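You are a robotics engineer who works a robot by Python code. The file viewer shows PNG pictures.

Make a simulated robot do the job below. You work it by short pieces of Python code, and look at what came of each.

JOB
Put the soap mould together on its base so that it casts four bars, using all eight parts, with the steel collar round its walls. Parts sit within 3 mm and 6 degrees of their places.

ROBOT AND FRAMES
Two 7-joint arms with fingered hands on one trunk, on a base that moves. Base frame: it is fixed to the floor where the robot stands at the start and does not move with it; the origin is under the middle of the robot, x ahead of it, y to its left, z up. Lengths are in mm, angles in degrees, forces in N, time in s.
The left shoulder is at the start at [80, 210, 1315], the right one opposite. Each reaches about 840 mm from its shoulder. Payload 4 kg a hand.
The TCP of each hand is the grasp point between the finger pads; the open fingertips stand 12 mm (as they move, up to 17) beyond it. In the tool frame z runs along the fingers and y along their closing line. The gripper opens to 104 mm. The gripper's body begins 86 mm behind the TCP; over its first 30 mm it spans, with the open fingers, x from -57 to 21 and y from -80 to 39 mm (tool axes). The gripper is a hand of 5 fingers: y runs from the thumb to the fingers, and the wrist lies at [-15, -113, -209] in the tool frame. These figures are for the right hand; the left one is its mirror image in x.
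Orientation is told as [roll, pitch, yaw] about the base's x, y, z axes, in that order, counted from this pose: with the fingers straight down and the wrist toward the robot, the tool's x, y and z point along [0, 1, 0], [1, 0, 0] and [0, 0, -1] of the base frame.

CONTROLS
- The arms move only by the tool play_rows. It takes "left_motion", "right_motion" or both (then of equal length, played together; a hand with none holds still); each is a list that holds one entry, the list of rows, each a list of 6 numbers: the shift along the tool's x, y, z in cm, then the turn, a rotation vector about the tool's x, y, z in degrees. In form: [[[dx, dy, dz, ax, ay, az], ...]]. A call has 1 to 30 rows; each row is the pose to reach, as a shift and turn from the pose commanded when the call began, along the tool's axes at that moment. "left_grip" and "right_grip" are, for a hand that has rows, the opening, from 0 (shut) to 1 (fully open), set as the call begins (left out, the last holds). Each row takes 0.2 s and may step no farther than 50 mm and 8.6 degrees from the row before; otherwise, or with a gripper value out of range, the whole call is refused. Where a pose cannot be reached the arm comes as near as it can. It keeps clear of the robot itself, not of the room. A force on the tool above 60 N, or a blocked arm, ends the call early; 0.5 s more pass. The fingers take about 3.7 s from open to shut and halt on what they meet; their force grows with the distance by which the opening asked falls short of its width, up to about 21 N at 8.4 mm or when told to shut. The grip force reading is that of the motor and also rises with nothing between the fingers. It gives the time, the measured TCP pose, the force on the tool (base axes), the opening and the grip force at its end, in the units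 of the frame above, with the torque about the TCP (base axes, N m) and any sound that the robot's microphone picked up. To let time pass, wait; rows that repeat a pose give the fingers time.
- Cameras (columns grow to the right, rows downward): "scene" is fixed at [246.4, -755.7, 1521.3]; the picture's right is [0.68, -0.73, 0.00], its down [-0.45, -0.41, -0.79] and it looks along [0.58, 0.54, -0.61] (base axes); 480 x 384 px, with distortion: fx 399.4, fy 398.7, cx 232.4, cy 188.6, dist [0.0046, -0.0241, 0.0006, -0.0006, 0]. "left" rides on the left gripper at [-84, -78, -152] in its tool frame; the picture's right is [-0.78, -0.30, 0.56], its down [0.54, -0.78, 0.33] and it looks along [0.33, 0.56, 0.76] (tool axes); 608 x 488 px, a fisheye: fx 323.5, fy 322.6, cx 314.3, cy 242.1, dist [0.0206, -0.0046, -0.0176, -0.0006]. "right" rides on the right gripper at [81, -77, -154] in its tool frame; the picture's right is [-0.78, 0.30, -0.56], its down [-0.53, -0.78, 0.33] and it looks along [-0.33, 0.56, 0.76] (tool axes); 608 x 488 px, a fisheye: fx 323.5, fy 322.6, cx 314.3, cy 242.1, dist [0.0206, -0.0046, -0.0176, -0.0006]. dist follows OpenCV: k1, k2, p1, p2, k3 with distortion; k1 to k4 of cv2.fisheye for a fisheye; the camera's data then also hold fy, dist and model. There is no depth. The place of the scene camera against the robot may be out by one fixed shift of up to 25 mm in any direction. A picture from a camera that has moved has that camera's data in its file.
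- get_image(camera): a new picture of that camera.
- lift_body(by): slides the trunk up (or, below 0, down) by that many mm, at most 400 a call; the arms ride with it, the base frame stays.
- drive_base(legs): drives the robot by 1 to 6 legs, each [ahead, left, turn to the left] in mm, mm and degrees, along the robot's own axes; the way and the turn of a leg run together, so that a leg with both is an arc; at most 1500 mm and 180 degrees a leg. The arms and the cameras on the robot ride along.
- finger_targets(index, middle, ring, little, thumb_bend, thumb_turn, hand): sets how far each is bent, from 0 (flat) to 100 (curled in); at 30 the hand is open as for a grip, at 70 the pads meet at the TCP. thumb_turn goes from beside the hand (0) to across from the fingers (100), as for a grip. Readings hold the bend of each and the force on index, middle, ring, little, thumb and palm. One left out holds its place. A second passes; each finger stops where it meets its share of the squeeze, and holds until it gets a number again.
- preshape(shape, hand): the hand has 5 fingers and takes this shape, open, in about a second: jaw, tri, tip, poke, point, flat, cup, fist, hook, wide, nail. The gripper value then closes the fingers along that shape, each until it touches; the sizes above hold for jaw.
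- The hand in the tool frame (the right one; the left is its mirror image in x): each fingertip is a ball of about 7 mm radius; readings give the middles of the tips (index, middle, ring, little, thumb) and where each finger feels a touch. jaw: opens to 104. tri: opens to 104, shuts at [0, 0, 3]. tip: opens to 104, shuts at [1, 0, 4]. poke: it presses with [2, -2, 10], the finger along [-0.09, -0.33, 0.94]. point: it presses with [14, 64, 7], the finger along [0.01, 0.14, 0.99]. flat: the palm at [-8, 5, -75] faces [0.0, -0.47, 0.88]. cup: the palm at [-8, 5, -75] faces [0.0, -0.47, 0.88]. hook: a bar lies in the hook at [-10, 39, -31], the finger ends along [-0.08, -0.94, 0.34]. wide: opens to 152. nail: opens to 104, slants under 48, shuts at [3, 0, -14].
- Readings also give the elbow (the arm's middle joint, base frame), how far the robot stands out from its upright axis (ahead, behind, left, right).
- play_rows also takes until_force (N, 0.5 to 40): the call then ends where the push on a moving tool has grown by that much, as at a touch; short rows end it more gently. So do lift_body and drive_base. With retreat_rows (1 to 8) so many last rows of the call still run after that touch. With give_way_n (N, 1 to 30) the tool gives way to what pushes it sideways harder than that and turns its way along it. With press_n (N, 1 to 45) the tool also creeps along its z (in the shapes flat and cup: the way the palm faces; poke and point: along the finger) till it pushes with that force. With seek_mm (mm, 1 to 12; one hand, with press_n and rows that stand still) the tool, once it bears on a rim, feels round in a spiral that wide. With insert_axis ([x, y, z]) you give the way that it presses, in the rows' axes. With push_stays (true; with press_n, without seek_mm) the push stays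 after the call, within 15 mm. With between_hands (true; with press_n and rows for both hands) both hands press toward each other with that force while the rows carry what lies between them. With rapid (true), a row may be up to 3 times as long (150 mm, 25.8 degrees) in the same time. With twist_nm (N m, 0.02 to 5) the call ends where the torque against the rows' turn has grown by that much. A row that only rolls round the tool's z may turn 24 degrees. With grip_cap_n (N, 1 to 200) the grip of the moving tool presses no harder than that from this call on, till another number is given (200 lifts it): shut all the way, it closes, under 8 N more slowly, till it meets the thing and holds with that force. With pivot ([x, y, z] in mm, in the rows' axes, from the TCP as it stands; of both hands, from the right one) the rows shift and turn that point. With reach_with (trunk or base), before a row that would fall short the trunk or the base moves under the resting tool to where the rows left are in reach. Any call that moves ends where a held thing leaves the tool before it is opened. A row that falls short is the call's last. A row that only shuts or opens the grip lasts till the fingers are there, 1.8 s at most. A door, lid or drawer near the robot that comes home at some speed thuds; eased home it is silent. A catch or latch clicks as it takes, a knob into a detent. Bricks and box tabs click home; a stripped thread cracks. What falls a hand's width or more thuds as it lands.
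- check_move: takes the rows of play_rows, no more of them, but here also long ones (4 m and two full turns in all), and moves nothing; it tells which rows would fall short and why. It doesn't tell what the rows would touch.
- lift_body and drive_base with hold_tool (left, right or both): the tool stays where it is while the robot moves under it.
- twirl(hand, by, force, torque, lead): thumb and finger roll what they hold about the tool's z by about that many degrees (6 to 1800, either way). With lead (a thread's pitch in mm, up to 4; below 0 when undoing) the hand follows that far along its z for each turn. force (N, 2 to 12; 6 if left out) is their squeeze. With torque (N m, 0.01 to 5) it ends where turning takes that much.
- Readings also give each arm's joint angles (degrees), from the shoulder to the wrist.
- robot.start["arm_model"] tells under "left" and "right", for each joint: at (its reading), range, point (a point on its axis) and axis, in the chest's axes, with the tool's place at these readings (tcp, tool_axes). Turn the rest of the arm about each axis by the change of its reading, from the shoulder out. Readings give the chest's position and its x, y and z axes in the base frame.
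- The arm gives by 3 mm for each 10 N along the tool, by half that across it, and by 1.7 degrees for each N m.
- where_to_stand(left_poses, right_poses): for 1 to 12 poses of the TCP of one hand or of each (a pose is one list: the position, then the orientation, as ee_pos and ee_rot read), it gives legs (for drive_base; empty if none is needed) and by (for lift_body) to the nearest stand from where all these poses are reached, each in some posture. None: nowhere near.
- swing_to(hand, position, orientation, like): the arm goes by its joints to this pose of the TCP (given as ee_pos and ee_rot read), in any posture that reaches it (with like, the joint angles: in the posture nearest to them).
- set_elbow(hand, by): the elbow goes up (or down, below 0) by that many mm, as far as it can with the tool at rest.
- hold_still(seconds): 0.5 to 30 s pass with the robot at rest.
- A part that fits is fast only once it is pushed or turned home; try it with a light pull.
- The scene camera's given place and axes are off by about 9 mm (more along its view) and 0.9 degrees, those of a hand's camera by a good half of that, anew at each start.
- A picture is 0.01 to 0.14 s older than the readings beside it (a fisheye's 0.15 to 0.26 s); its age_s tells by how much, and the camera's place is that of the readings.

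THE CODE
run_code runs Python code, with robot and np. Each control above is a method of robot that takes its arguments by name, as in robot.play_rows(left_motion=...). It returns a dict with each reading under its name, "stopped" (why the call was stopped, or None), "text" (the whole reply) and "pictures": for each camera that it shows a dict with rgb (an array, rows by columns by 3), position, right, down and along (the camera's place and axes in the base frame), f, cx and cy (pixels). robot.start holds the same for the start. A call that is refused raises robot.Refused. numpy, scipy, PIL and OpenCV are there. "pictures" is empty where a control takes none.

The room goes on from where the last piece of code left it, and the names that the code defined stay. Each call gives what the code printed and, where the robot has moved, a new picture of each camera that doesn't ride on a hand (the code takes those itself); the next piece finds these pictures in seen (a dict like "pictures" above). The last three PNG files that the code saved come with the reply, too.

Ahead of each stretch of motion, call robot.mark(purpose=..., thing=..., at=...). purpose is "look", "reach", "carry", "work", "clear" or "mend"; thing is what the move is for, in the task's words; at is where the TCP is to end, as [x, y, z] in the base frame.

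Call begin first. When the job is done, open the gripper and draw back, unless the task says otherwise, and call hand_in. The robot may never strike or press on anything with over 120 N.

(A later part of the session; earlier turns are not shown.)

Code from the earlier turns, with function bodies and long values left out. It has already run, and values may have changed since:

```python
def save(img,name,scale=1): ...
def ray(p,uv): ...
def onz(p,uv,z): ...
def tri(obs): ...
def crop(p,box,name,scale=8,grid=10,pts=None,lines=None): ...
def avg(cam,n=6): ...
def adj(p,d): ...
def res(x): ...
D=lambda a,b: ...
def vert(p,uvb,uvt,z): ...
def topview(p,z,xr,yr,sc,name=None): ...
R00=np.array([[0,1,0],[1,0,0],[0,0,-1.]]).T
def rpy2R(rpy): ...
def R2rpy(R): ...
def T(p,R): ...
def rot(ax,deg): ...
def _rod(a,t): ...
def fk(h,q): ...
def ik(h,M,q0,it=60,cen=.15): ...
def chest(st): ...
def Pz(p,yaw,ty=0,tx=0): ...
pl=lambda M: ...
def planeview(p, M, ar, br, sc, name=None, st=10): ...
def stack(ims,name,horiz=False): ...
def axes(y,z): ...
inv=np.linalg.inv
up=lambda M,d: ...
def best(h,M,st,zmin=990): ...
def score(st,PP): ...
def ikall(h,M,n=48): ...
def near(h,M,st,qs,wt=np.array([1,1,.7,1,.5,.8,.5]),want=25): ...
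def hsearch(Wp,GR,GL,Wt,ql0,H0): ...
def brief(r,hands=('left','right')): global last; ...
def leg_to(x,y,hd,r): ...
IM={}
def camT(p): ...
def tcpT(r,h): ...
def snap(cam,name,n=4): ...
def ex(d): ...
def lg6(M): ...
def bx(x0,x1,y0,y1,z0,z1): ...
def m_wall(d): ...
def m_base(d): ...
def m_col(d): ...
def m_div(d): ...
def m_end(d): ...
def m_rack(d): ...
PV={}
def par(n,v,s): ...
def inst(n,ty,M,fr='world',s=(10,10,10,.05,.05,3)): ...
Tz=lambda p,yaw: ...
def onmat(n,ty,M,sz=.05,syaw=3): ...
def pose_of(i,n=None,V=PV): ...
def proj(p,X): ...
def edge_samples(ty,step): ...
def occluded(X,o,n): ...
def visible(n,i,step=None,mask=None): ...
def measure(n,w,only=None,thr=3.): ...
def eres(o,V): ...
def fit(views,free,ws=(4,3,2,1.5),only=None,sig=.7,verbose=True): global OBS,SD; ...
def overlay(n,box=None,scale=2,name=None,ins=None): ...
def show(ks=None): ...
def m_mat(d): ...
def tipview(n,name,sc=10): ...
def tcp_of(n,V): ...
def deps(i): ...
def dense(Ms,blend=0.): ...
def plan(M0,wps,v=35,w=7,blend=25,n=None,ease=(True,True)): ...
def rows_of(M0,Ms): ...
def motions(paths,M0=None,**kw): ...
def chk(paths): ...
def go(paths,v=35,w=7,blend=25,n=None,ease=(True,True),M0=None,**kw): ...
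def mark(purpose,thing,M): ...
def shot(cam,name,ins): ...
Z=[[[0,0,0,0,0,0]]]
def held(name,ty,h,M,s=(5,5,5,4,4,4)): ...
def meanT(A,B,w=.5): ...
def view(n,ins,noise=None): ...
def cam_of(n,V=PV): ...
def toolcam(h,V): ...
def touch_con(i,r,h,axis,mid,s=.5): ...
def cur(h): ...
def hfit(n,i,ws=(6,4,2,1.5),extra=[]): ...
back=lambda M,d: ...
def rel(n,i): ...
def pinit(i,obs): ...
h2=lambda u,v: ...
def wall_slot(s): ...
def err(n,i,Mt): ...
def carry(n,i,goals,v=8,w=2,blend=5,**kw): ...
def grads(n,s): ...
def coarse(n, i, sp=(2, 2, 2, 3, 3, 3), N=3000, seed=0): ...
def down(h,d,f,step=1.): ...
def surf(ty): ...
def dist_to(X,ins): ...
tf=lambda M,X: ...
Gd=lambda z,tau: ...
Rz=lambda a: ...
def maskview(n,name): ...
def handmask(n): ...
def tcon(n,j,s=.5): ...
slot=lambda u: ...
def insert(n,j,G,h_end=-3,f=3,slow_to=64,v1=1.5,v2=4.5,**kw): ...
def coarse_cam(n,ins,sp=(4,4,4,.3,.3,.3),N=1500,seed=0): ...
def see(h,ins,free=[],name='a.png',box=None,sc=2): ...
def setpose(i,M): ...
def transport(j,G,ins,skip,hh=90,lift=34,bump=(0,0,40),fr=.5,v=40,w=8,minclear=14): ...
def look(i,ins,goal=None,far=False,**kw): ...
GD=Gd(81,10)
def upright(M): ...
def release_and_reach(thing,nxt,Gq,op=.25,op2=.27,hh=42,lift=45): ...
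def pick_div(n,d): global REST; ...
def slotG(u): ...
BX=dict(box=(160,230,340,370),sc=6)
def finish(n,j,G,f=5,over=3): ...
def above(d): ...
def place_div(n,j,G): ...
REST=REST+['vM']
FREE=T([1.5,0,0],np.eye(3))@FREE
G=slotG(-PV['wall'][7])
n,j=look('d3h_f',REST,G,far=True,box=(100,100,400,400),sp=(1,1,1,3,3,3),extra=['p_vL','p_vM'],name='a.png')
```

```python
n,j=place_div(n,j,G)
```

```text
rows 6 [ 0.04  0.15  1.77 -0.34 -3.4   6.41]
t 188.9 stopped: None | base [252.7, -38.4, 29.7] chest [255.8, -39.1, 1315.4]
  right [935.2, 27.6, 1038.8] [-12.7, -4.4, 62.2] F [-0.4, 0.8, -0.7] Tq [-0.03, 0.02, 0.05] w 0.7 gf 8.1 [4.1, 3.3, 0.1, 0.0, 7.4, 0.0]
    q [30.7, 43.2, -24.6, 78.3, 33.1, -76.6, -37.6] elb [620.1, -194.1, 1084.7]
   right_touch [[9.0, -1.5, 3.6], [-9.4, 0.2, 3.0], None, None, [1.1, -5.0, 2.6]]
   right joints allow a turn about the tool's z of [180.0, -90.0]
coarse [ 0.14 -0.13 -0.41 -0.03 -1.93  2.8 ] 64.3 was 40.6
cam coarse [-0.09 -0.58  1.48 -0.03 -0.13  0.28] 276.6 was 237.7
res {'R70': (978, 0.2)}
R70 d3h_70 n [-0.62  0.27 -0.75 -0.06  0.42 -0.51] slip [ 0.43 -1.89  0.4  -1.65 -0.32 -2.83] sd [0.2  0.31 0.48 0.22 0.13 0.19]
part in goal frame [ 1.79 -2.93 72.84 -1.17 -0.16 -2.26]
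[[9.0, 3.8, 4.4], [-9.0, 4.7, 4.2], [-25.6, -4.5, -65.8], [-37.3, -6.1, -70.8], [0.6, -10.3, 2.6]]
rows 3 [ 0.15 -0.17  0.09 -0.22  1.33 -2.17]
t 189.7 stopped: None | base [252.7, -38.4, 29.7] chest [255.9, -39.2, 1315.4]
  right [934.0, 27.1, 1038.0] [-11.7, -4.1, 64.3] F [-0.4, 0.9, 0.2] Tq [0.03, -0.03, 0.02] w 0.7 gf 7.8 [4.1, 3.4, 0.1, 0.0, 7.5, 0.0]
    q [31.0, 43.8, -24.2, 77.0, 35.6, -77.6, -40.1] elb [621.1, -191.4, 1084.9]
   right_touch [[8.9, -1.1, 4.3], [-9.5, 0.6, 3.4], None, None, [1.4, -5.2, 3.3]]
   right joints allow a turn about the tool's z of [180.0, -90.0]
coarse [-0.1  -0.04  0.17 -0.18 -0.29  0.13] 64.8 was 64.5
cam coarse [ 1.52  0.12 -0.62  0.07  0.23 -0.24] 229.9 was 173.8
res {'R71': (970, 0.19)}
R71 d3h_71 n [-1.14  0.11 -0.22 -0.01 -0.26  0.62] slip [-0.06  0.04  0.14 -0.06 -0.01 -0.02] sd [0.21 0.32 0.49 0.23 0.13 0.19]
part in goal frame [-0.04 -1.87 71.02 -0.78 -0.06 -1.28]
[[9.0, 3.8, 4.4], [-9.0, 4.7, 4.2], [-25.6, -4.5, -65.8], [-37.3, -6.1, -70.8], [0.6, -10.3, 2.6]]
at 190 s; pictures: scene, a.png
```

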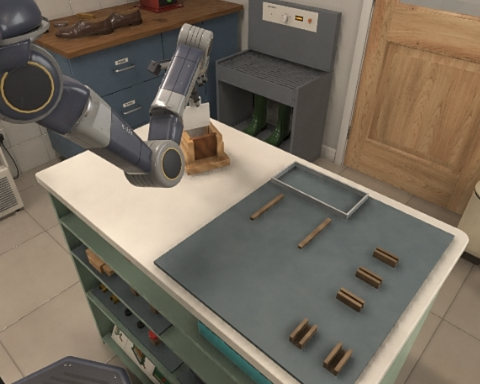

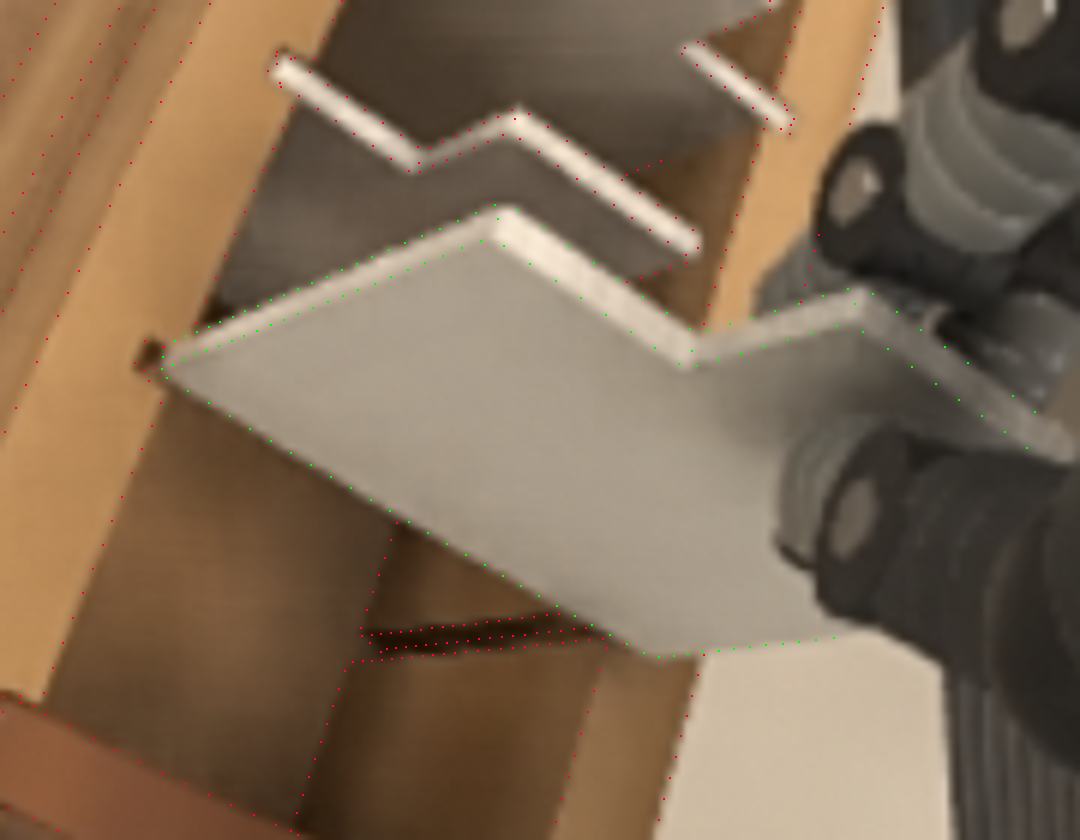

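```python
ps=[robot.get_image(camera='right')['pictures']['right'] for i in range(4)]
print([(p['age_s'],round(float(np.abs(p['rgb'][100:400,50:300].astype(float)-IM[n]['rgb'][100:400,50:300]).mean()),2)) for p in ps])
r=robot.hold_still(seconds=0.5);brief(r,['right'])
n,j=look(j,REST,G,name='a.png',**BX)
```

```text
[(0.201, 4.34), (0.201, 1.3), (0.201, 10.88), (0.201, 9.89)]
t 190.2 stopped: None | base [252.7, -38.4, 29.7] chest [255.8, -39.1, 1315.4]
  right [934.0, 27.1, 1038.0] [-11.7, -4.1, 64.3] F [-0.3, -0.1, 0.2] Tq [0.02, -0.02, -0.04] w 0.7 gf 7.4 [4.1, 3.3, 0.0, 0.0, 7.6, 0.1]
    q [31.1, 43.8, -24.2, 77.0, 35.6, -77.6, -40.1] elb [621.1, -191.4, 1084.9]
   left_mean force [-0.28, 0.1, -0.11]
   right_mean force [-0.04, -0.07, -0.3]
   right_touch [[9.7, -0.5, 3.6], [-10.0, -0.1, 2.6], None, None, [1.2, -5.5, 3.0]]
coarse [-0.34  0.17  0.49 -0.11 -0.21  0.2 ] 64.8 was 64.3
cam coarse [-1.67  0.15 -0.03 -0.03 -0.1   0.27] 270.4 was 186.2
res {'R72': (984, 0.18)}
R72 d3h_72 n [-0.01  0.11  0.43 -0.09  0.09 -0.02] slip [-0.07  0.01  0.21 -0.08 -0.04 -0.03] sd [0.21 0.34 0.49 0.24 0.13 0.21]
part in goal frame [-0.06 -0.46 70.42 -0.54 -0.08 -0.66]
[[9.0, 3.8, 4.4], [-9.0, 4.7, 4.2], [-25.6, -4.5, -65.8], [-37.3, -6.1, -70.8], [0.6, -10.3, 2.6]]
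at 190 s; pictures: scene, a.png
```

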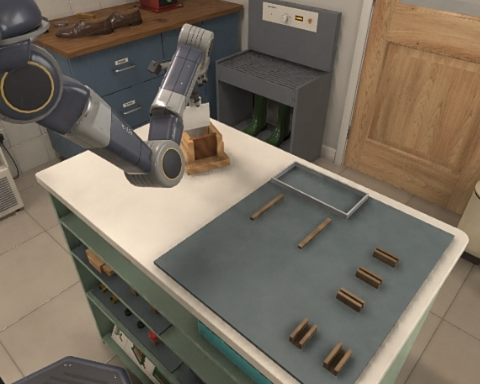

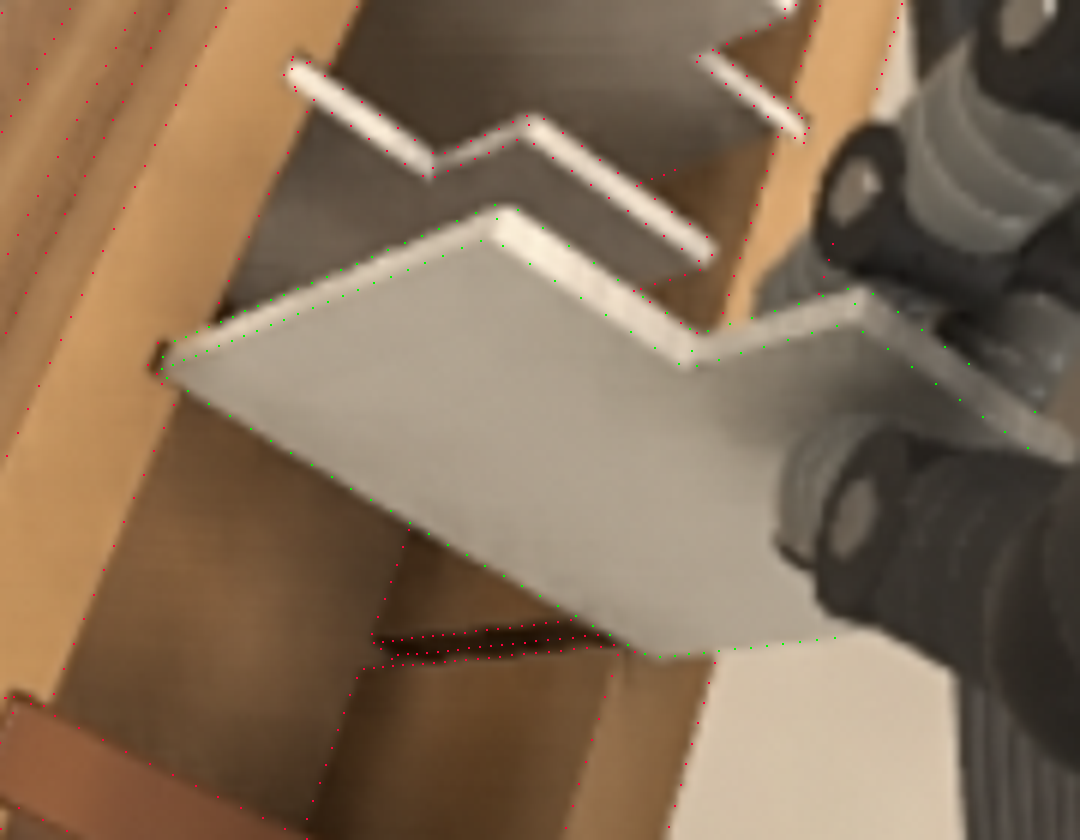

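```python
r=insert(n,j,G,h_end=-3,f=4)
n,j=look(j,REST,G,**BX)
```

```text
rows 24 [-0.02  0.02  0.04 -0.02  0.58 -0.62]
t 195.2 stopped: None | base [252.7, -38.4, 29.7] chest [255.7, -39.1, 1315.4]
  right [934.1, 28.0, 964.8] [-11.1, -4.3, 65.1] F [0.2, -0.1, 0.6] Tq [-0.03, -0.04, 0.01] w 1.2 gf 8.2 [4.9, 3.0, 0.0, 0.0, 7.8, 0.1]
    q [31.0, 37.7, -24.3, 71.0, 36.0, -68.1, -46.9] elb [596.7, -195.3, 1067.4]
   right_touch [[7.8, -1.4, 3.5], [-8.4, 0.3, 2.7], None, None, [1.3, -5.7, 2.6]]
   right joints allow a turn about the tool's z of [170.0, -80.0]
coarse [-0.62  0.29  0.98 -0.1  -0.31  0.2 ] 29.0 was 27.5
cam coarse [ 0.69  0.24  1.42 -0.05  0.04 -0.08] 245.8 was 192.7
res {'R73': (908, 0.21)}
R73 d3h_73 n [-0.8  -0.09 -0.7  -0.11  0.09  0.03] slip [-0.53  0.03  0.18  0.16  0.13 -0.37] sd [1.18 1.77 0.56 1.16 0.81 0.76]
part in goal frame [ 0.04  0.3  -0.26  0.13 -0.18 -0.2 ]
[[9.5, 2.7, 4.8], [-8.1, 5.1, 3.9], [-25.6, -4.5, -65.8], [-37.3, -6.1, -70.8], [0.6, -10.3, 2.6]]
at 195 s; pictures: scene, b.png
```

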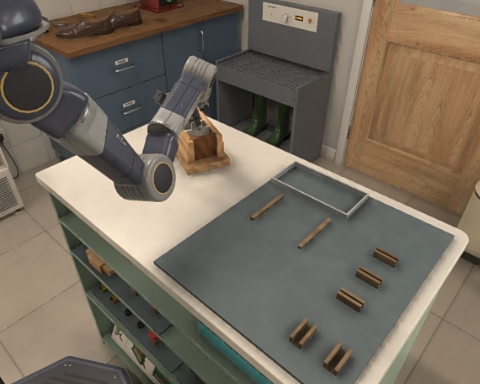

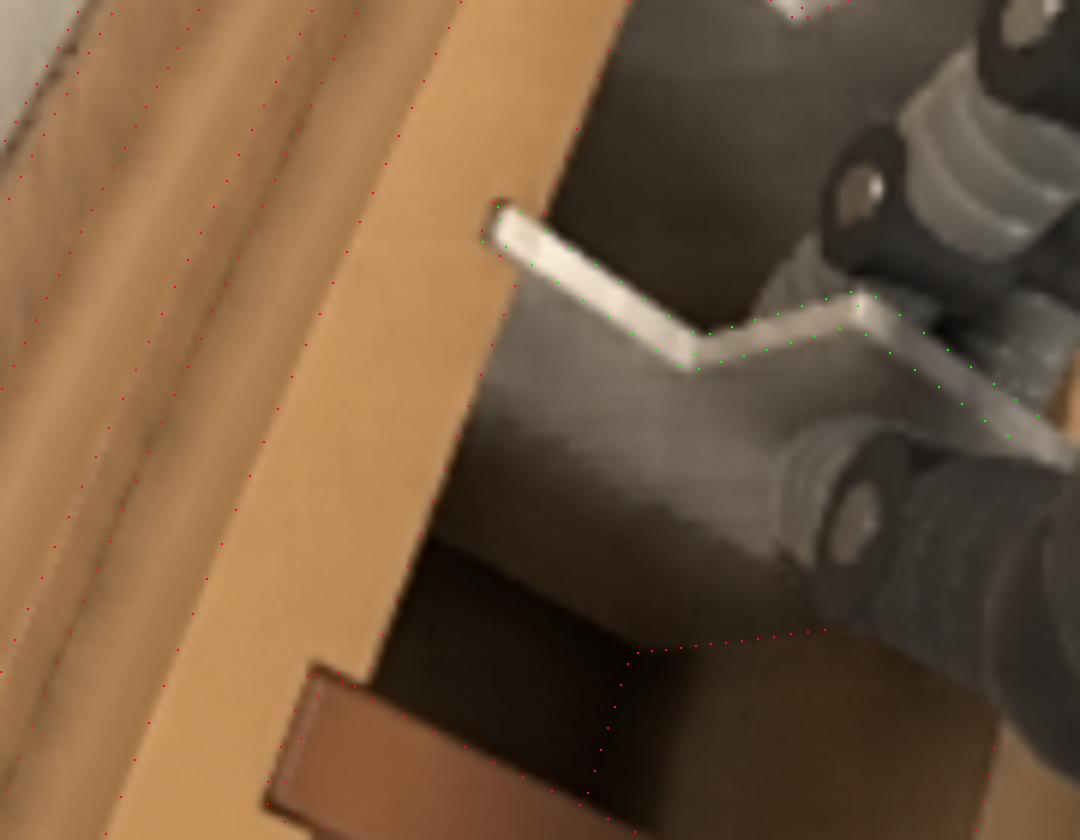

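```python
inst('vR','div',Tz([0,-PV['wall'][7],-.6],90),'base',(.7,.7,1.5,.1,1,.7));REST=REST+['vR']
GC=T([0,0,11.5],R00);Gq=pose_of('col')@GC
c=chk({'right':[up(cur('right'),48),up(Gq,55),Gq,up(Gq,40),pose_of('base')@up(GC,115),pose_of('base')@up(GC,44)]});assert c['text'].startswith('every')
MR=cur('right');a=up(MR,46);a[:3,3]-=2*pose_of('base')[:3,1];mid=meanT(a,up(Gq,55),.35);mid[:3,3]+=[0,0,20]
mark('clear','third divider',a)
r=robot.play_rows(right_motion=Z,right_grip=0.14);brief(r,['right']);assert max(r['right_finger forces'])<1.5
mark('reach','steel collar',Gq)
r=go({'right':[a,mid,up(Gq,55)]},v=38,w=7,blend=12)
r=robot.preshape(shape='wide',hand='right');brief(r,['right']);print(r['right_fingertips'],r['right_bend'])
n=see('right',REST,['p_col'])
crop(snap('scene','S74'),(265,110,385,225),'b.png',9)
```

```text
every row is in reach
right fingertips at the last pose, as now bent (base frame): [[954.0, 71.0, 936.0], [950.0, 54.0, 936.0], [935.0, 42.0, 1006.0], [928.0, 32.0, 1010.0], [939.0, 68.0, 938.0]]
t 196.7 stopped: None | base [252.7, -38.4, 29.7] chest [255.7, -39.1, 1315.4]
  right [933.9, 28.0, 964.9] [-11.1, -4.3, 65.1] F [0.6, -0.4, 0.3] Tq [-0.02, 0.03, 0.01] w 15.6 gf 0.1 [0.0, 0.0, 0.0, 0.0, 0.0, 0.1]
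    q [31.0, 37.7, -24.3, 71.0, 36.0, -68.2, -46.9] elb [596.7, -195.3, 1067.4]
   left_mean force [0.19, -0.02, -0.03]
   right_mean force [0.04, -0.07, 0.18]
   right joints allow a turn about the tool's z of [170.0, -80.0]
rows 13
t 200.4 stopped: None | base [252.7, -38.4, 29.7] chest [254.8, -40.8, 1314.8]
  right [1019.5, -338.2, 936.4] [-0.3, 0.4, 0.1] F [-0.1, -0.2, 0.7] Tq [0.02, -0.03, -0.01] w 15.6 gf 0.0 [0.1, 0.1, 0.0, 0.1, 0.0, 0.0]
    q [53.5, 48.7, -9.7, 46.5, 18.6, -59.6, -19.4] elb [619.7, -273.1, 1102.4]
   right joints allow a turn about the tool's z of [80.0, -40.0]
  off right [ 0.18  0.6   1.21  0.38 -0.27  0.1 ]
t 201.3 stopped: None | base [252.7, -38.4, 29.7] chest [254.9, -40.7, 1314.8]
  right [1019.5, -338.1, 936.4] [-0.3, 0.4, 0.1] F [-0.2, 0.3, -0.1] Tq [0.01, -0.01, 0.0] w 147.7 gf 0.0 [0.0, 0.0, 0.1, 0.0, 0.0, 0.0]
    q [53.5, 48.7, -9.7, 46.5, 18.6, -59.6, -19.5] elb [619.7, -273.1, 1102.4]
[[6.5, 81.0, -13.0], [-11.3, 77.9, -8.8], [-28.4, 73.6, -11.2], [-46.0, 70.0, -29.8], [-0.6, -80.8, -13.1]] [16.0, 19.0, 21.0, 12.0, 1.0, 100.0]
cam coarse [-0.91  0.51  0.57 -0.08 -0.34  0.02] 213.5 was 181.8
res {'R74': (460, 0.14)}
n_R74 [ 0.99  0.07  0.04  0.04  0.08 -0.04] sd 
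p_col [1019.6 -337.8  870.9] [-0.02 -0.02  0.19] sd [0.6  0.35 0.1  0.05 0.05 0.16]
at 201 s; pictures: scene, a.png, b.png
```

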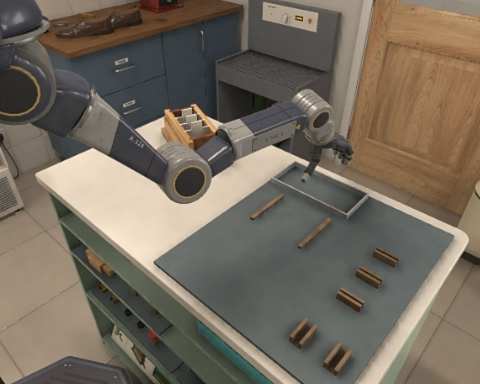

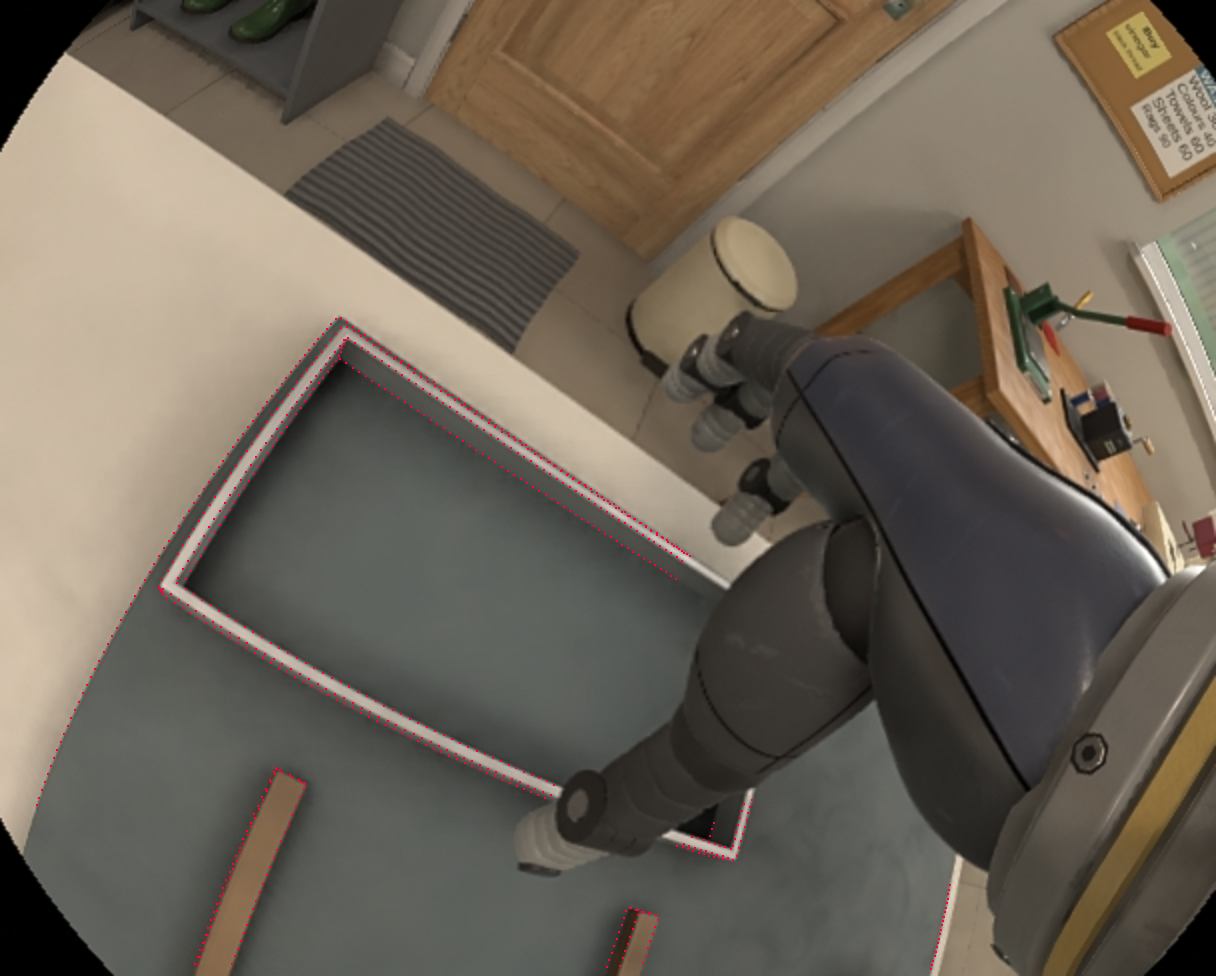

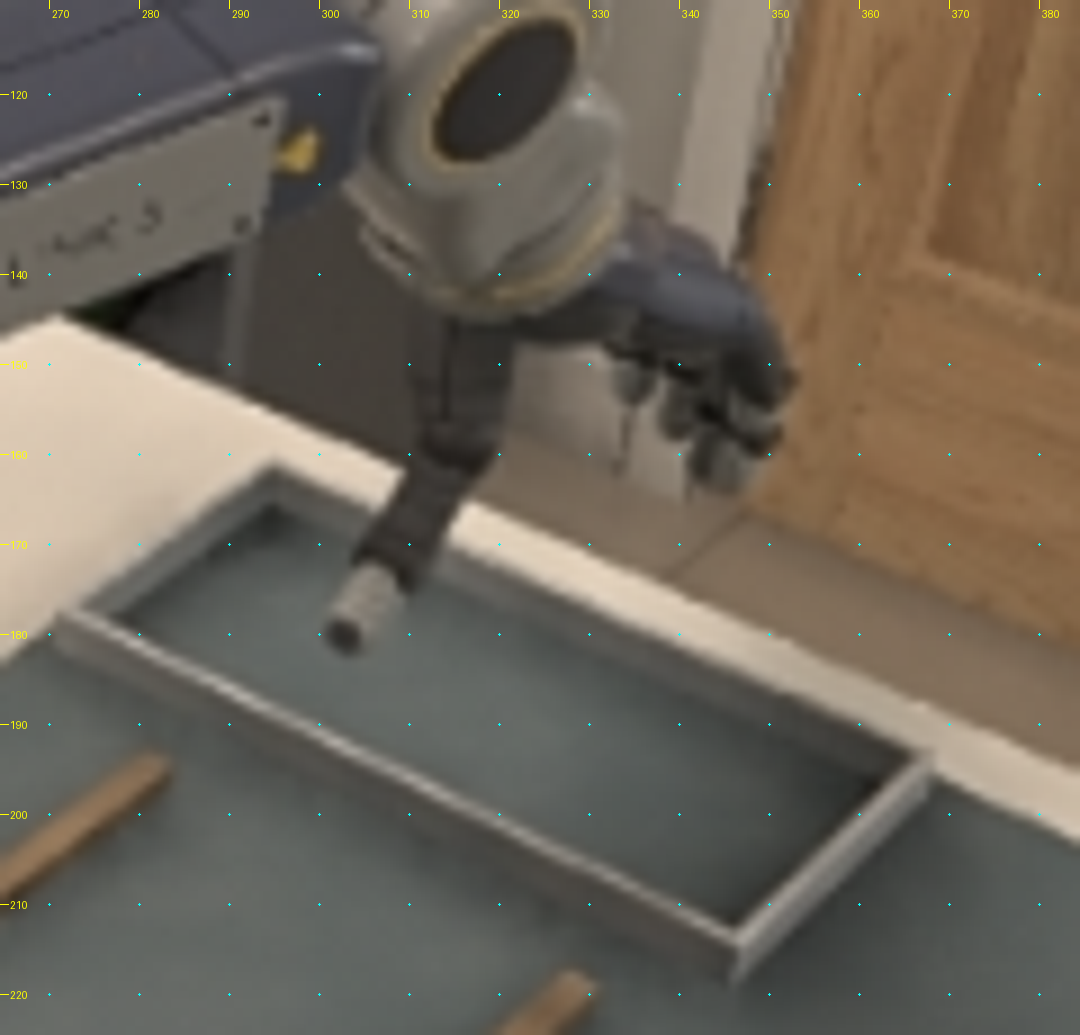

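```python
d=rel(n,'col')@up(GC,12);tg=cur('right')@d
r=go({'right':[tg]},v=9,right_grip=0.80,grip_cap_n=200);print(r['right_fingertips'],r['right_bend'])
r=robot.hold_still(seconds=0.5);brief(r,['right']);print(r['right_fingertips'])
n=see('right',REST,['p_col']);print(lg6(inv(rel(n,'col'))@inv(T([0,0,0],R00))).round(2))
crop(snap('scene','S75'),(265,110,385,225),'b.png',9)
```

```text
rows 7
t 203.2 stopped: None | base [252.7, -38.4, 29.7] chest [254.8, -40.7, 1314.8]
  right [1021.0, -338.6, 892.9] [0.0, -0.4, 0.2] F [0.8, -0.1, -0.3] Tq [0.01, 0.0, 0.0] w 121.6 gf 0.0 [0.0, 0.1, 0.1, 0.0, 0.0, 0.0]
    q [53.0, 47.6, -8.9, 40.0, 20.2, -51.8, -22.5] elb [618.4, -268.4, 1097.1]
   right joints allow a turn about the tool's z of [80.0, -30.0]
  off right [-0.33 -0.02  0.79 -0.36  0.15 -0.07]
[[5.4, 67.5, -1.7], [-11.1, 68.3, -1.1], [-27.4, 68.5, -5.2], [-44.1, 66.5, -24.9], [0.9, -68.3, -4.7]] [26.0, 25.0, 24.0, 18.0, 0.0, 99.0]
t 203.7 stopped: None | base [252.7, -38.4, 29.7] chest [254.9, -40.7, 1314.8]
  right [1021.0, -339.0, 892.5] [0.0, -0.4, 0.1] F [-0.2, -0.1, -0.4] Tq [0.01, -0.02, 0.01] w 121.6 gf 0.0 [0.0, 0.0, 0.0, 0.0, 0.0, 0.0]
    q [53.0, 47.6, -8.9, 39.9, 20.3, -51.8, -22.6] elb [618.4, -268.4, 1097.1]
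   left_mean force [0.25, -0.04, -0.02]
   right_mean force [0.25, -0.26, 0.01]
[[5.4, 67.5, -1.7], [-11.1, 68.3, -1.1], [-27.4, 68.5, -5.2], [-44.1, 66.5, -24.9], [0.9, -68.3, -4.7]]
cam coarse [-2.18 -0.4   1.54 -0.43 -0.06 -0.14] 199.9 was 141.1
res {'R75': (538, 0.19)}
n_R75 [ 2.22  0.51 -1.34 -0.04 -0.02 -0.03] sd 
p_col [1019.5 -337.8  870.9] [-0.02 -0.01  0.18] sd [0.4  0.34 0.1  0.05 0.05 0.17]
[ 0.46  0.43 23.7   0.04 -0.43  0.02]
at 204 s; pictures: scene, a.png, b.png
```

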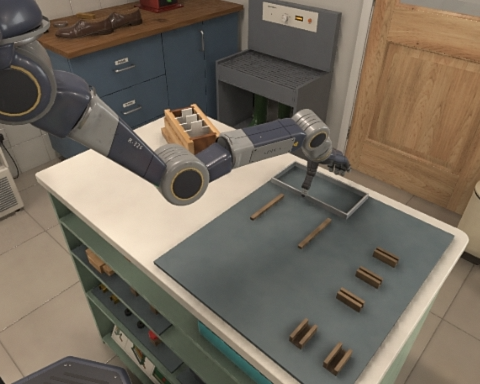

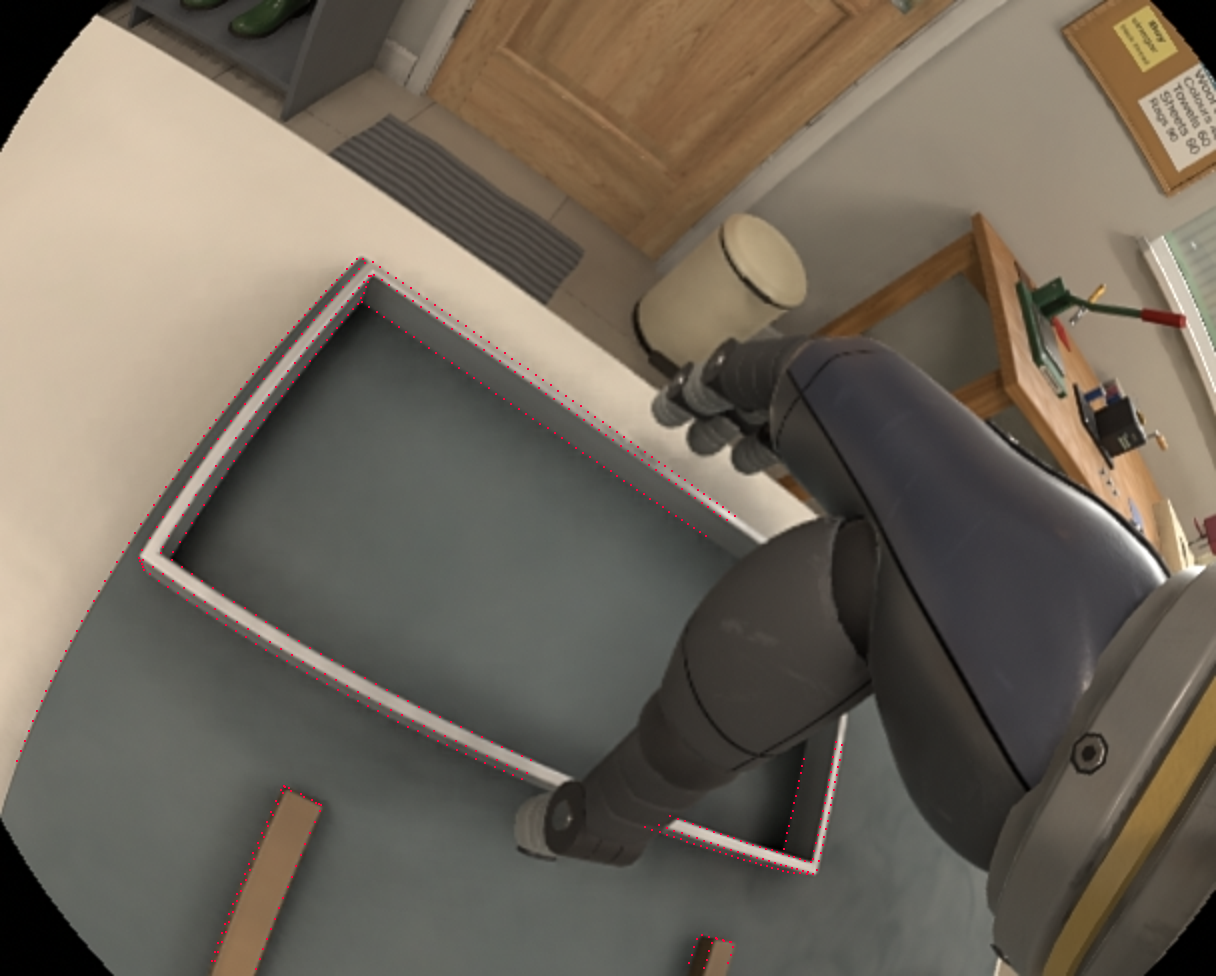

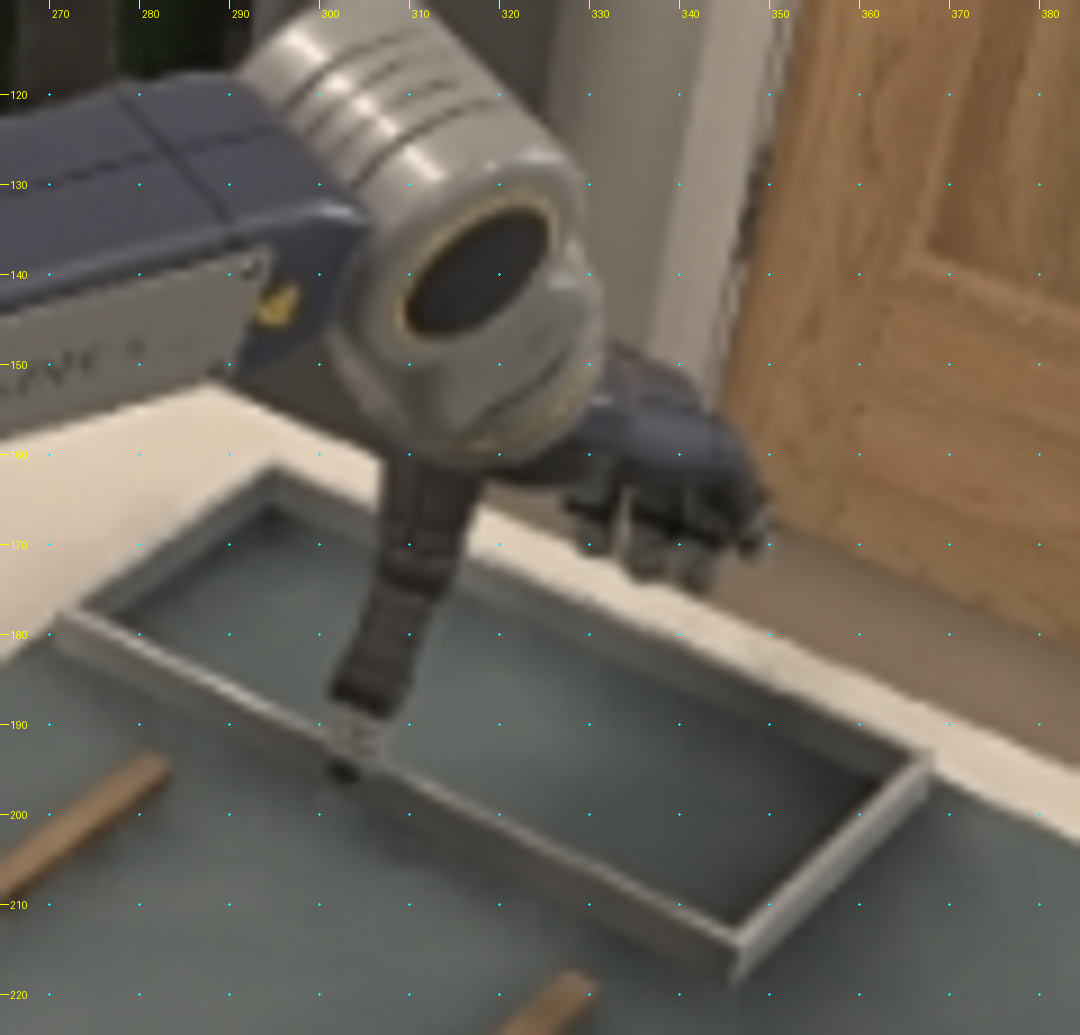

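```python
print(np.round(cur('right'),2))
print(REST)
```

```text
[[  -0.      1.      0.01 1020.87]
 [   1.      0.      0.   -338.76]
 [   0.      0.01   -1.    893.26]
 [   0.      0.      0.      1.  ]]
['mat', 'base', 'col', 'sticks', 'rd1', 'rd2', 'rd3', 're1', 're2', 'wf', 'wn', 'eR', 'eL', 'vL', 'vM', 'vR']
at 204 s; pictures: none, as the robot has not moved
```

```python
print(last['text'])
n=see('right',REST,['p_col'],sc=2)
print(np.round(rel(n,'col'),2))
p=robot.get_image(camera='scene')
from PIL import Image
pp=p['pictures']['scene'] if 'pictures' in p else p
Image.fromarray(pp['rgb']).resize((1440,1152),Image.LANCZOS).save('s.png')
```

```text
time: 203.7
left_ee_pos: [560.7, 367.0, 1095.5]
left_ee_rot: [0.4, -0.2, 29.7]
left_wrist_force: [0.5, 0.2, -0.4]
left_mean force: [0.25, -0.04, -0.02]
left_torque: [-0.02, -0.01, -0.04]
left_gripper_width: 30.7
left_finger_force: 0.0
left_shape: jaw
left_bend: [58.0, 59.0, 57.0, 58.0, 58.0, 100.0]
left_finger forces: [0.1, 0.1, 0.1, 0.0, 0.0, 0.0]
left_fingertips: [[-6.0, 22.0, 4.5], [11.7, 22.3, 2.8], [28.2, 23.8, 0.4], [41.7, 25.1, -12.5], [-0.4, -24.2, 2.9]]
left_joint angles: [0.4, 28.8, 0.2, 118.2, 0.1, -109.7, -0.7]
left_elbow: [327.5, 246.1, 1043.6]
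right_ee_pos: [1021.0, -339.0, 892.5]
right_ee_rot: [0.0, -0.4, 0.1]
right_wrist_force: [-0.2, -0.1, -0.4]
right_mean force: [0.25, -0.26, 0.01]
right_torque: [0.01, -0.02, 0.01]
right_gripper_width: 121.6
right_finger_force: 0.0
right_shape: wide
right_bend: [26.0, 25.0, 24.0, 18.0, 0.0, 99.0]
right_finger forces: [0.0, 0.0, 0.0, 0.0, 0.0, 0.0]
right_fingertips: [[5.4, 67.5, -1.7], [-11.1, 68.3, -1.1], [-27.4, 68.5, -5.2], [-44.1, 66.5, -24.9], [0.9, -68.3, -4.7]]
right_joint angles: [53.0, 47.6, -8.9, 39.9, 20.3, -51.8, -22.6]
right_elbow: [618.4, -268.4, 1097.1]
trunk travel left (down, up): [-690.0, 150.0]
robot x, y, heading: [252.7, -38.4, 29.7]
stands out: [591.0, 270.0, 273.0, 723.0]
chest position: [254.9, -40.7, 1314.8]
chest axes: [[0.8666, 0.499, -0.0024], [-0.499, 0.8666, 0.0012], [0.0027, 0.0002, 1.0]]
cam coarse [-2.28 -0.41  1.14 -0.11 -0.03 -0.08] 199.9 was 142.4
res {'R76': (536, 0.19)}
n_R76 [ 2.22  0.49 -1.33 -0.04 -0.02 -0.03] sd 
p_col [1019.5 -337.9  870.9] [-0.02 -0.01  0.17] sd [0.4  0.34 0.1  0.05 0.05 0.17]
[[-0.    1.    0.   -0.45]
 [ 1.    0.    0.01 -0.64]
 [ 0.01  0.   -1.   23.69]
 [ 0.    0.    0.    1.  ]]
at 204 s; pictures: a.png, s.png
```

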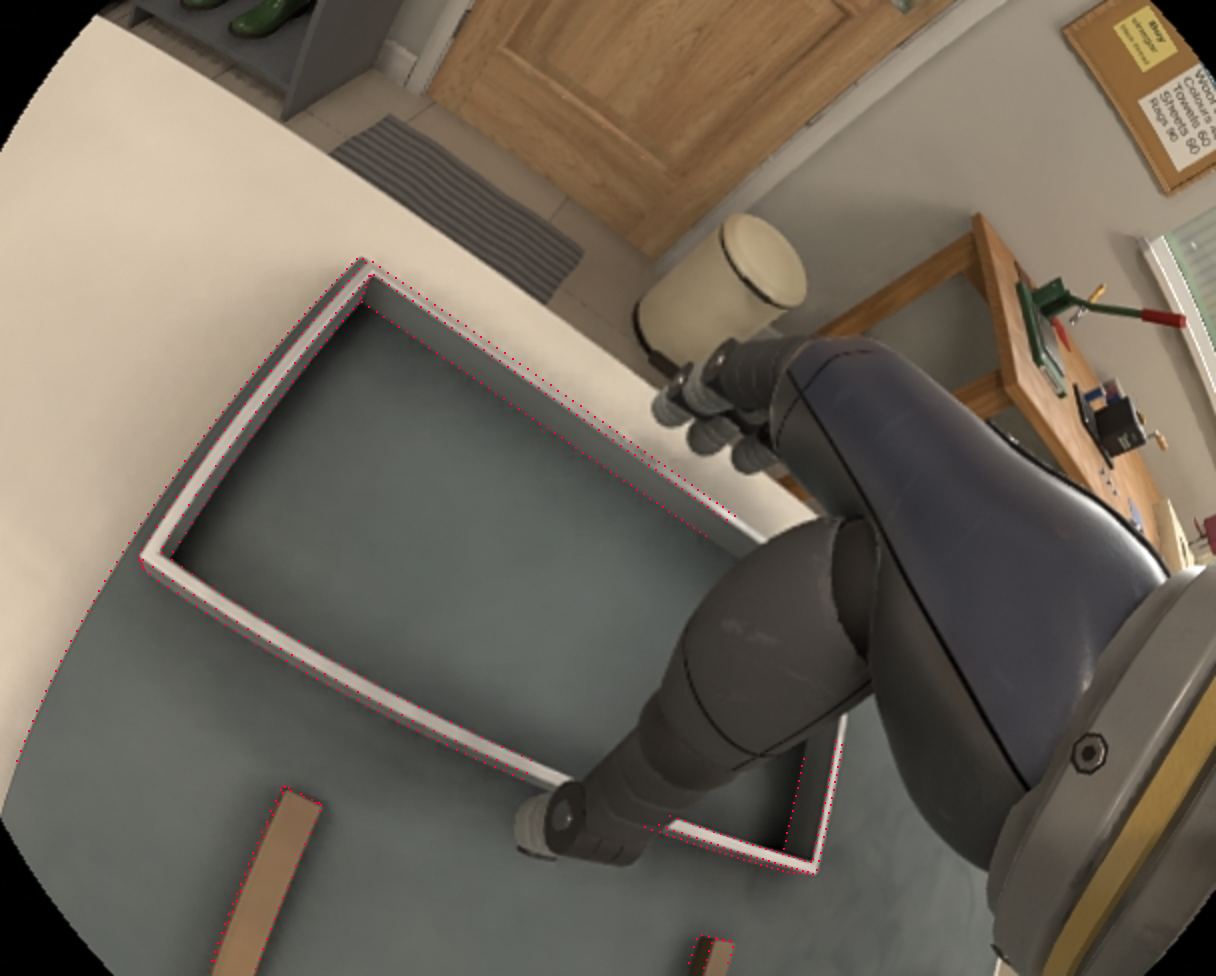

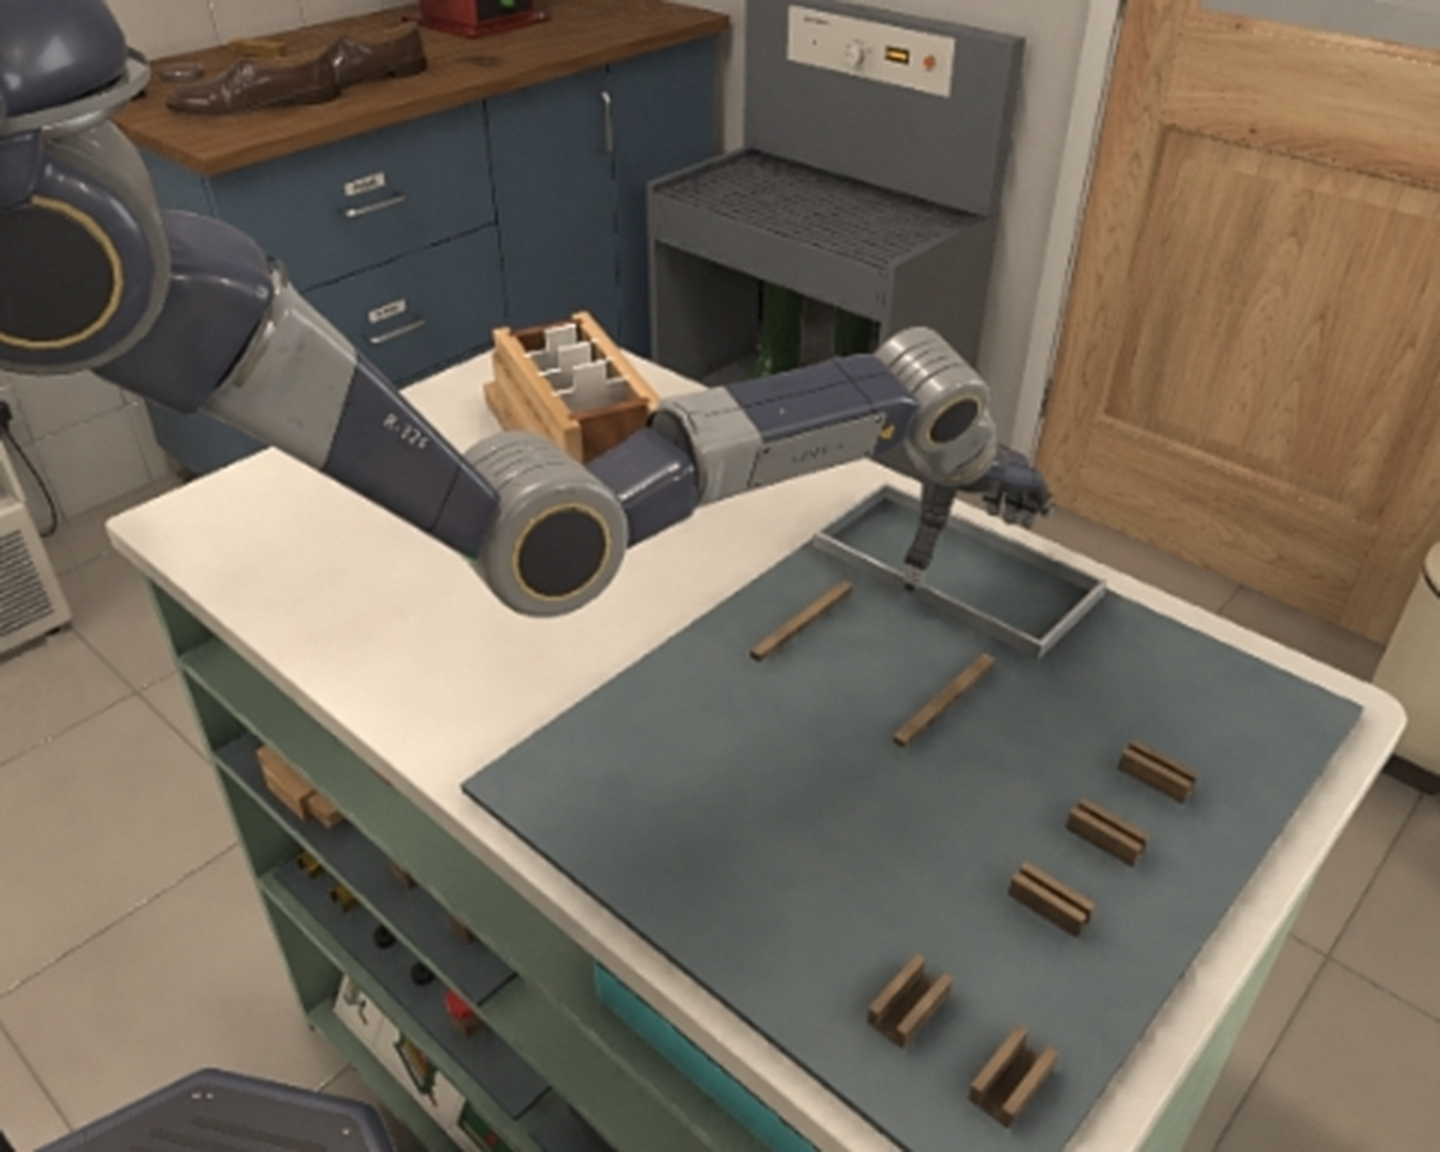

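```python
M=cur('right')
mark('reach','steel collar',up(M,-14.3))
r=robot.play_rows(right_motion=rows_of(M,[up(M,-d) for d in (3,7,10.5,13,14.3)]),until_force=4);brief(r,['right'])
print(r['right_fingertips'])
if r['stopped'] is None and max(r['right_finger forces'])<1:
    r=robot.play_rows(right_motion=Z,right_grip=0.0,grip_cap_n=14);brief(r,['right'])
    print(r['right_fingertips'],r['right_bend'])
n=see('right',REST,['p_col'],sc=2)
print(np.round(rel(n,'col'),2))
```

```text
t 205.0 stopped: None | base [252.7, -38.4, 29.7] chest [254.8, -40.7, 1314.8]
  right [1022.1, -339.2, 880.6] [0.0, -0.4, 0.2] F [0.9, 0.4, 0.1] Tq [0.02, 0.0, -0.02] w 121.6 gf 0.1 [0.0, 0.1, 0.1, 0.1, 0.1, 0.1]
    q [52.8, 47.6, -8.7, 37.4, 20.8, -49.4, -23.7] elb [614.6, -268.0, 1097.7]
   right joints allow a turn about the tool's z of [70.0, -30.0]
[[5.4, 67.5, -1.7], [-11.1, 68.3, -1.1], [-27.4, 68.5, -5.2], [-44.1, 66.5, -24.9], [0.9, -68.3, -4.7]]
t 206.5 stopped: None | base [252.7, -38.4, 29.7] chest [254.4, -40.6, 1314.8]
  right [1020.5, -339.0, 882.4] [0.0, -0.4, 0.2] F [-0.2, -0.3, 2.1] Tq [0.02, 0.1, 0.03] w 99.0 gf 14.3 [8.2, 4.6, 2.4, 0.0, 14.9, 0.0]
    q [52.8, 47.6, -8.7, 37.6, 20.8, -49.6, -23.7] elb [614.6, -268.0, 1097.7]
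   left_mean force [0.09, 0.1, 0.27]
   right_mean force [0.34, -0.54, 1.16]
   right_touch [[6.4, 56.4, -3.3], [-10.6, 56.3, 2.7], [-27.3, 56.4, -2.4], None, [-0.3, -55.8, -4.0]]
   right joints allow a turn about the tool's z of [70.0, -30.0]
[[6.4, 62.1, 1.4], [-10.7, 60.8, 2.8], [-27.1, 60.4, 0.3], [-43.2, 54.3, -18.0], [0.4, -62.1, 1.1]] [28.0, 29.0, 29.0, 33.0, 35.0, 97.0]
cam coarse [-1.5  -0.09  0.32 -0.02 -0.02 -0.05] 181.6 was 139.5
res {'R77': (487, 0.18)}
n_R77 [ 1.57  0.17 -0.35 -0.06  0.05 -0.  ] sd 
p_col [1019.5 -337.7  870.9] [-0.02 -0.01  0.08] sd [0.44 0.35 0.1  0.05 0.05 0.18]
[[-0.    1.    0.    0.26]
 [ 1.    0.    0.01  0.18]
 [ 0.01  0.   -1.   11.56]
 [ 0.    0.    0.    1.  ]]
at 206 s; pictures: scene, a.png
```

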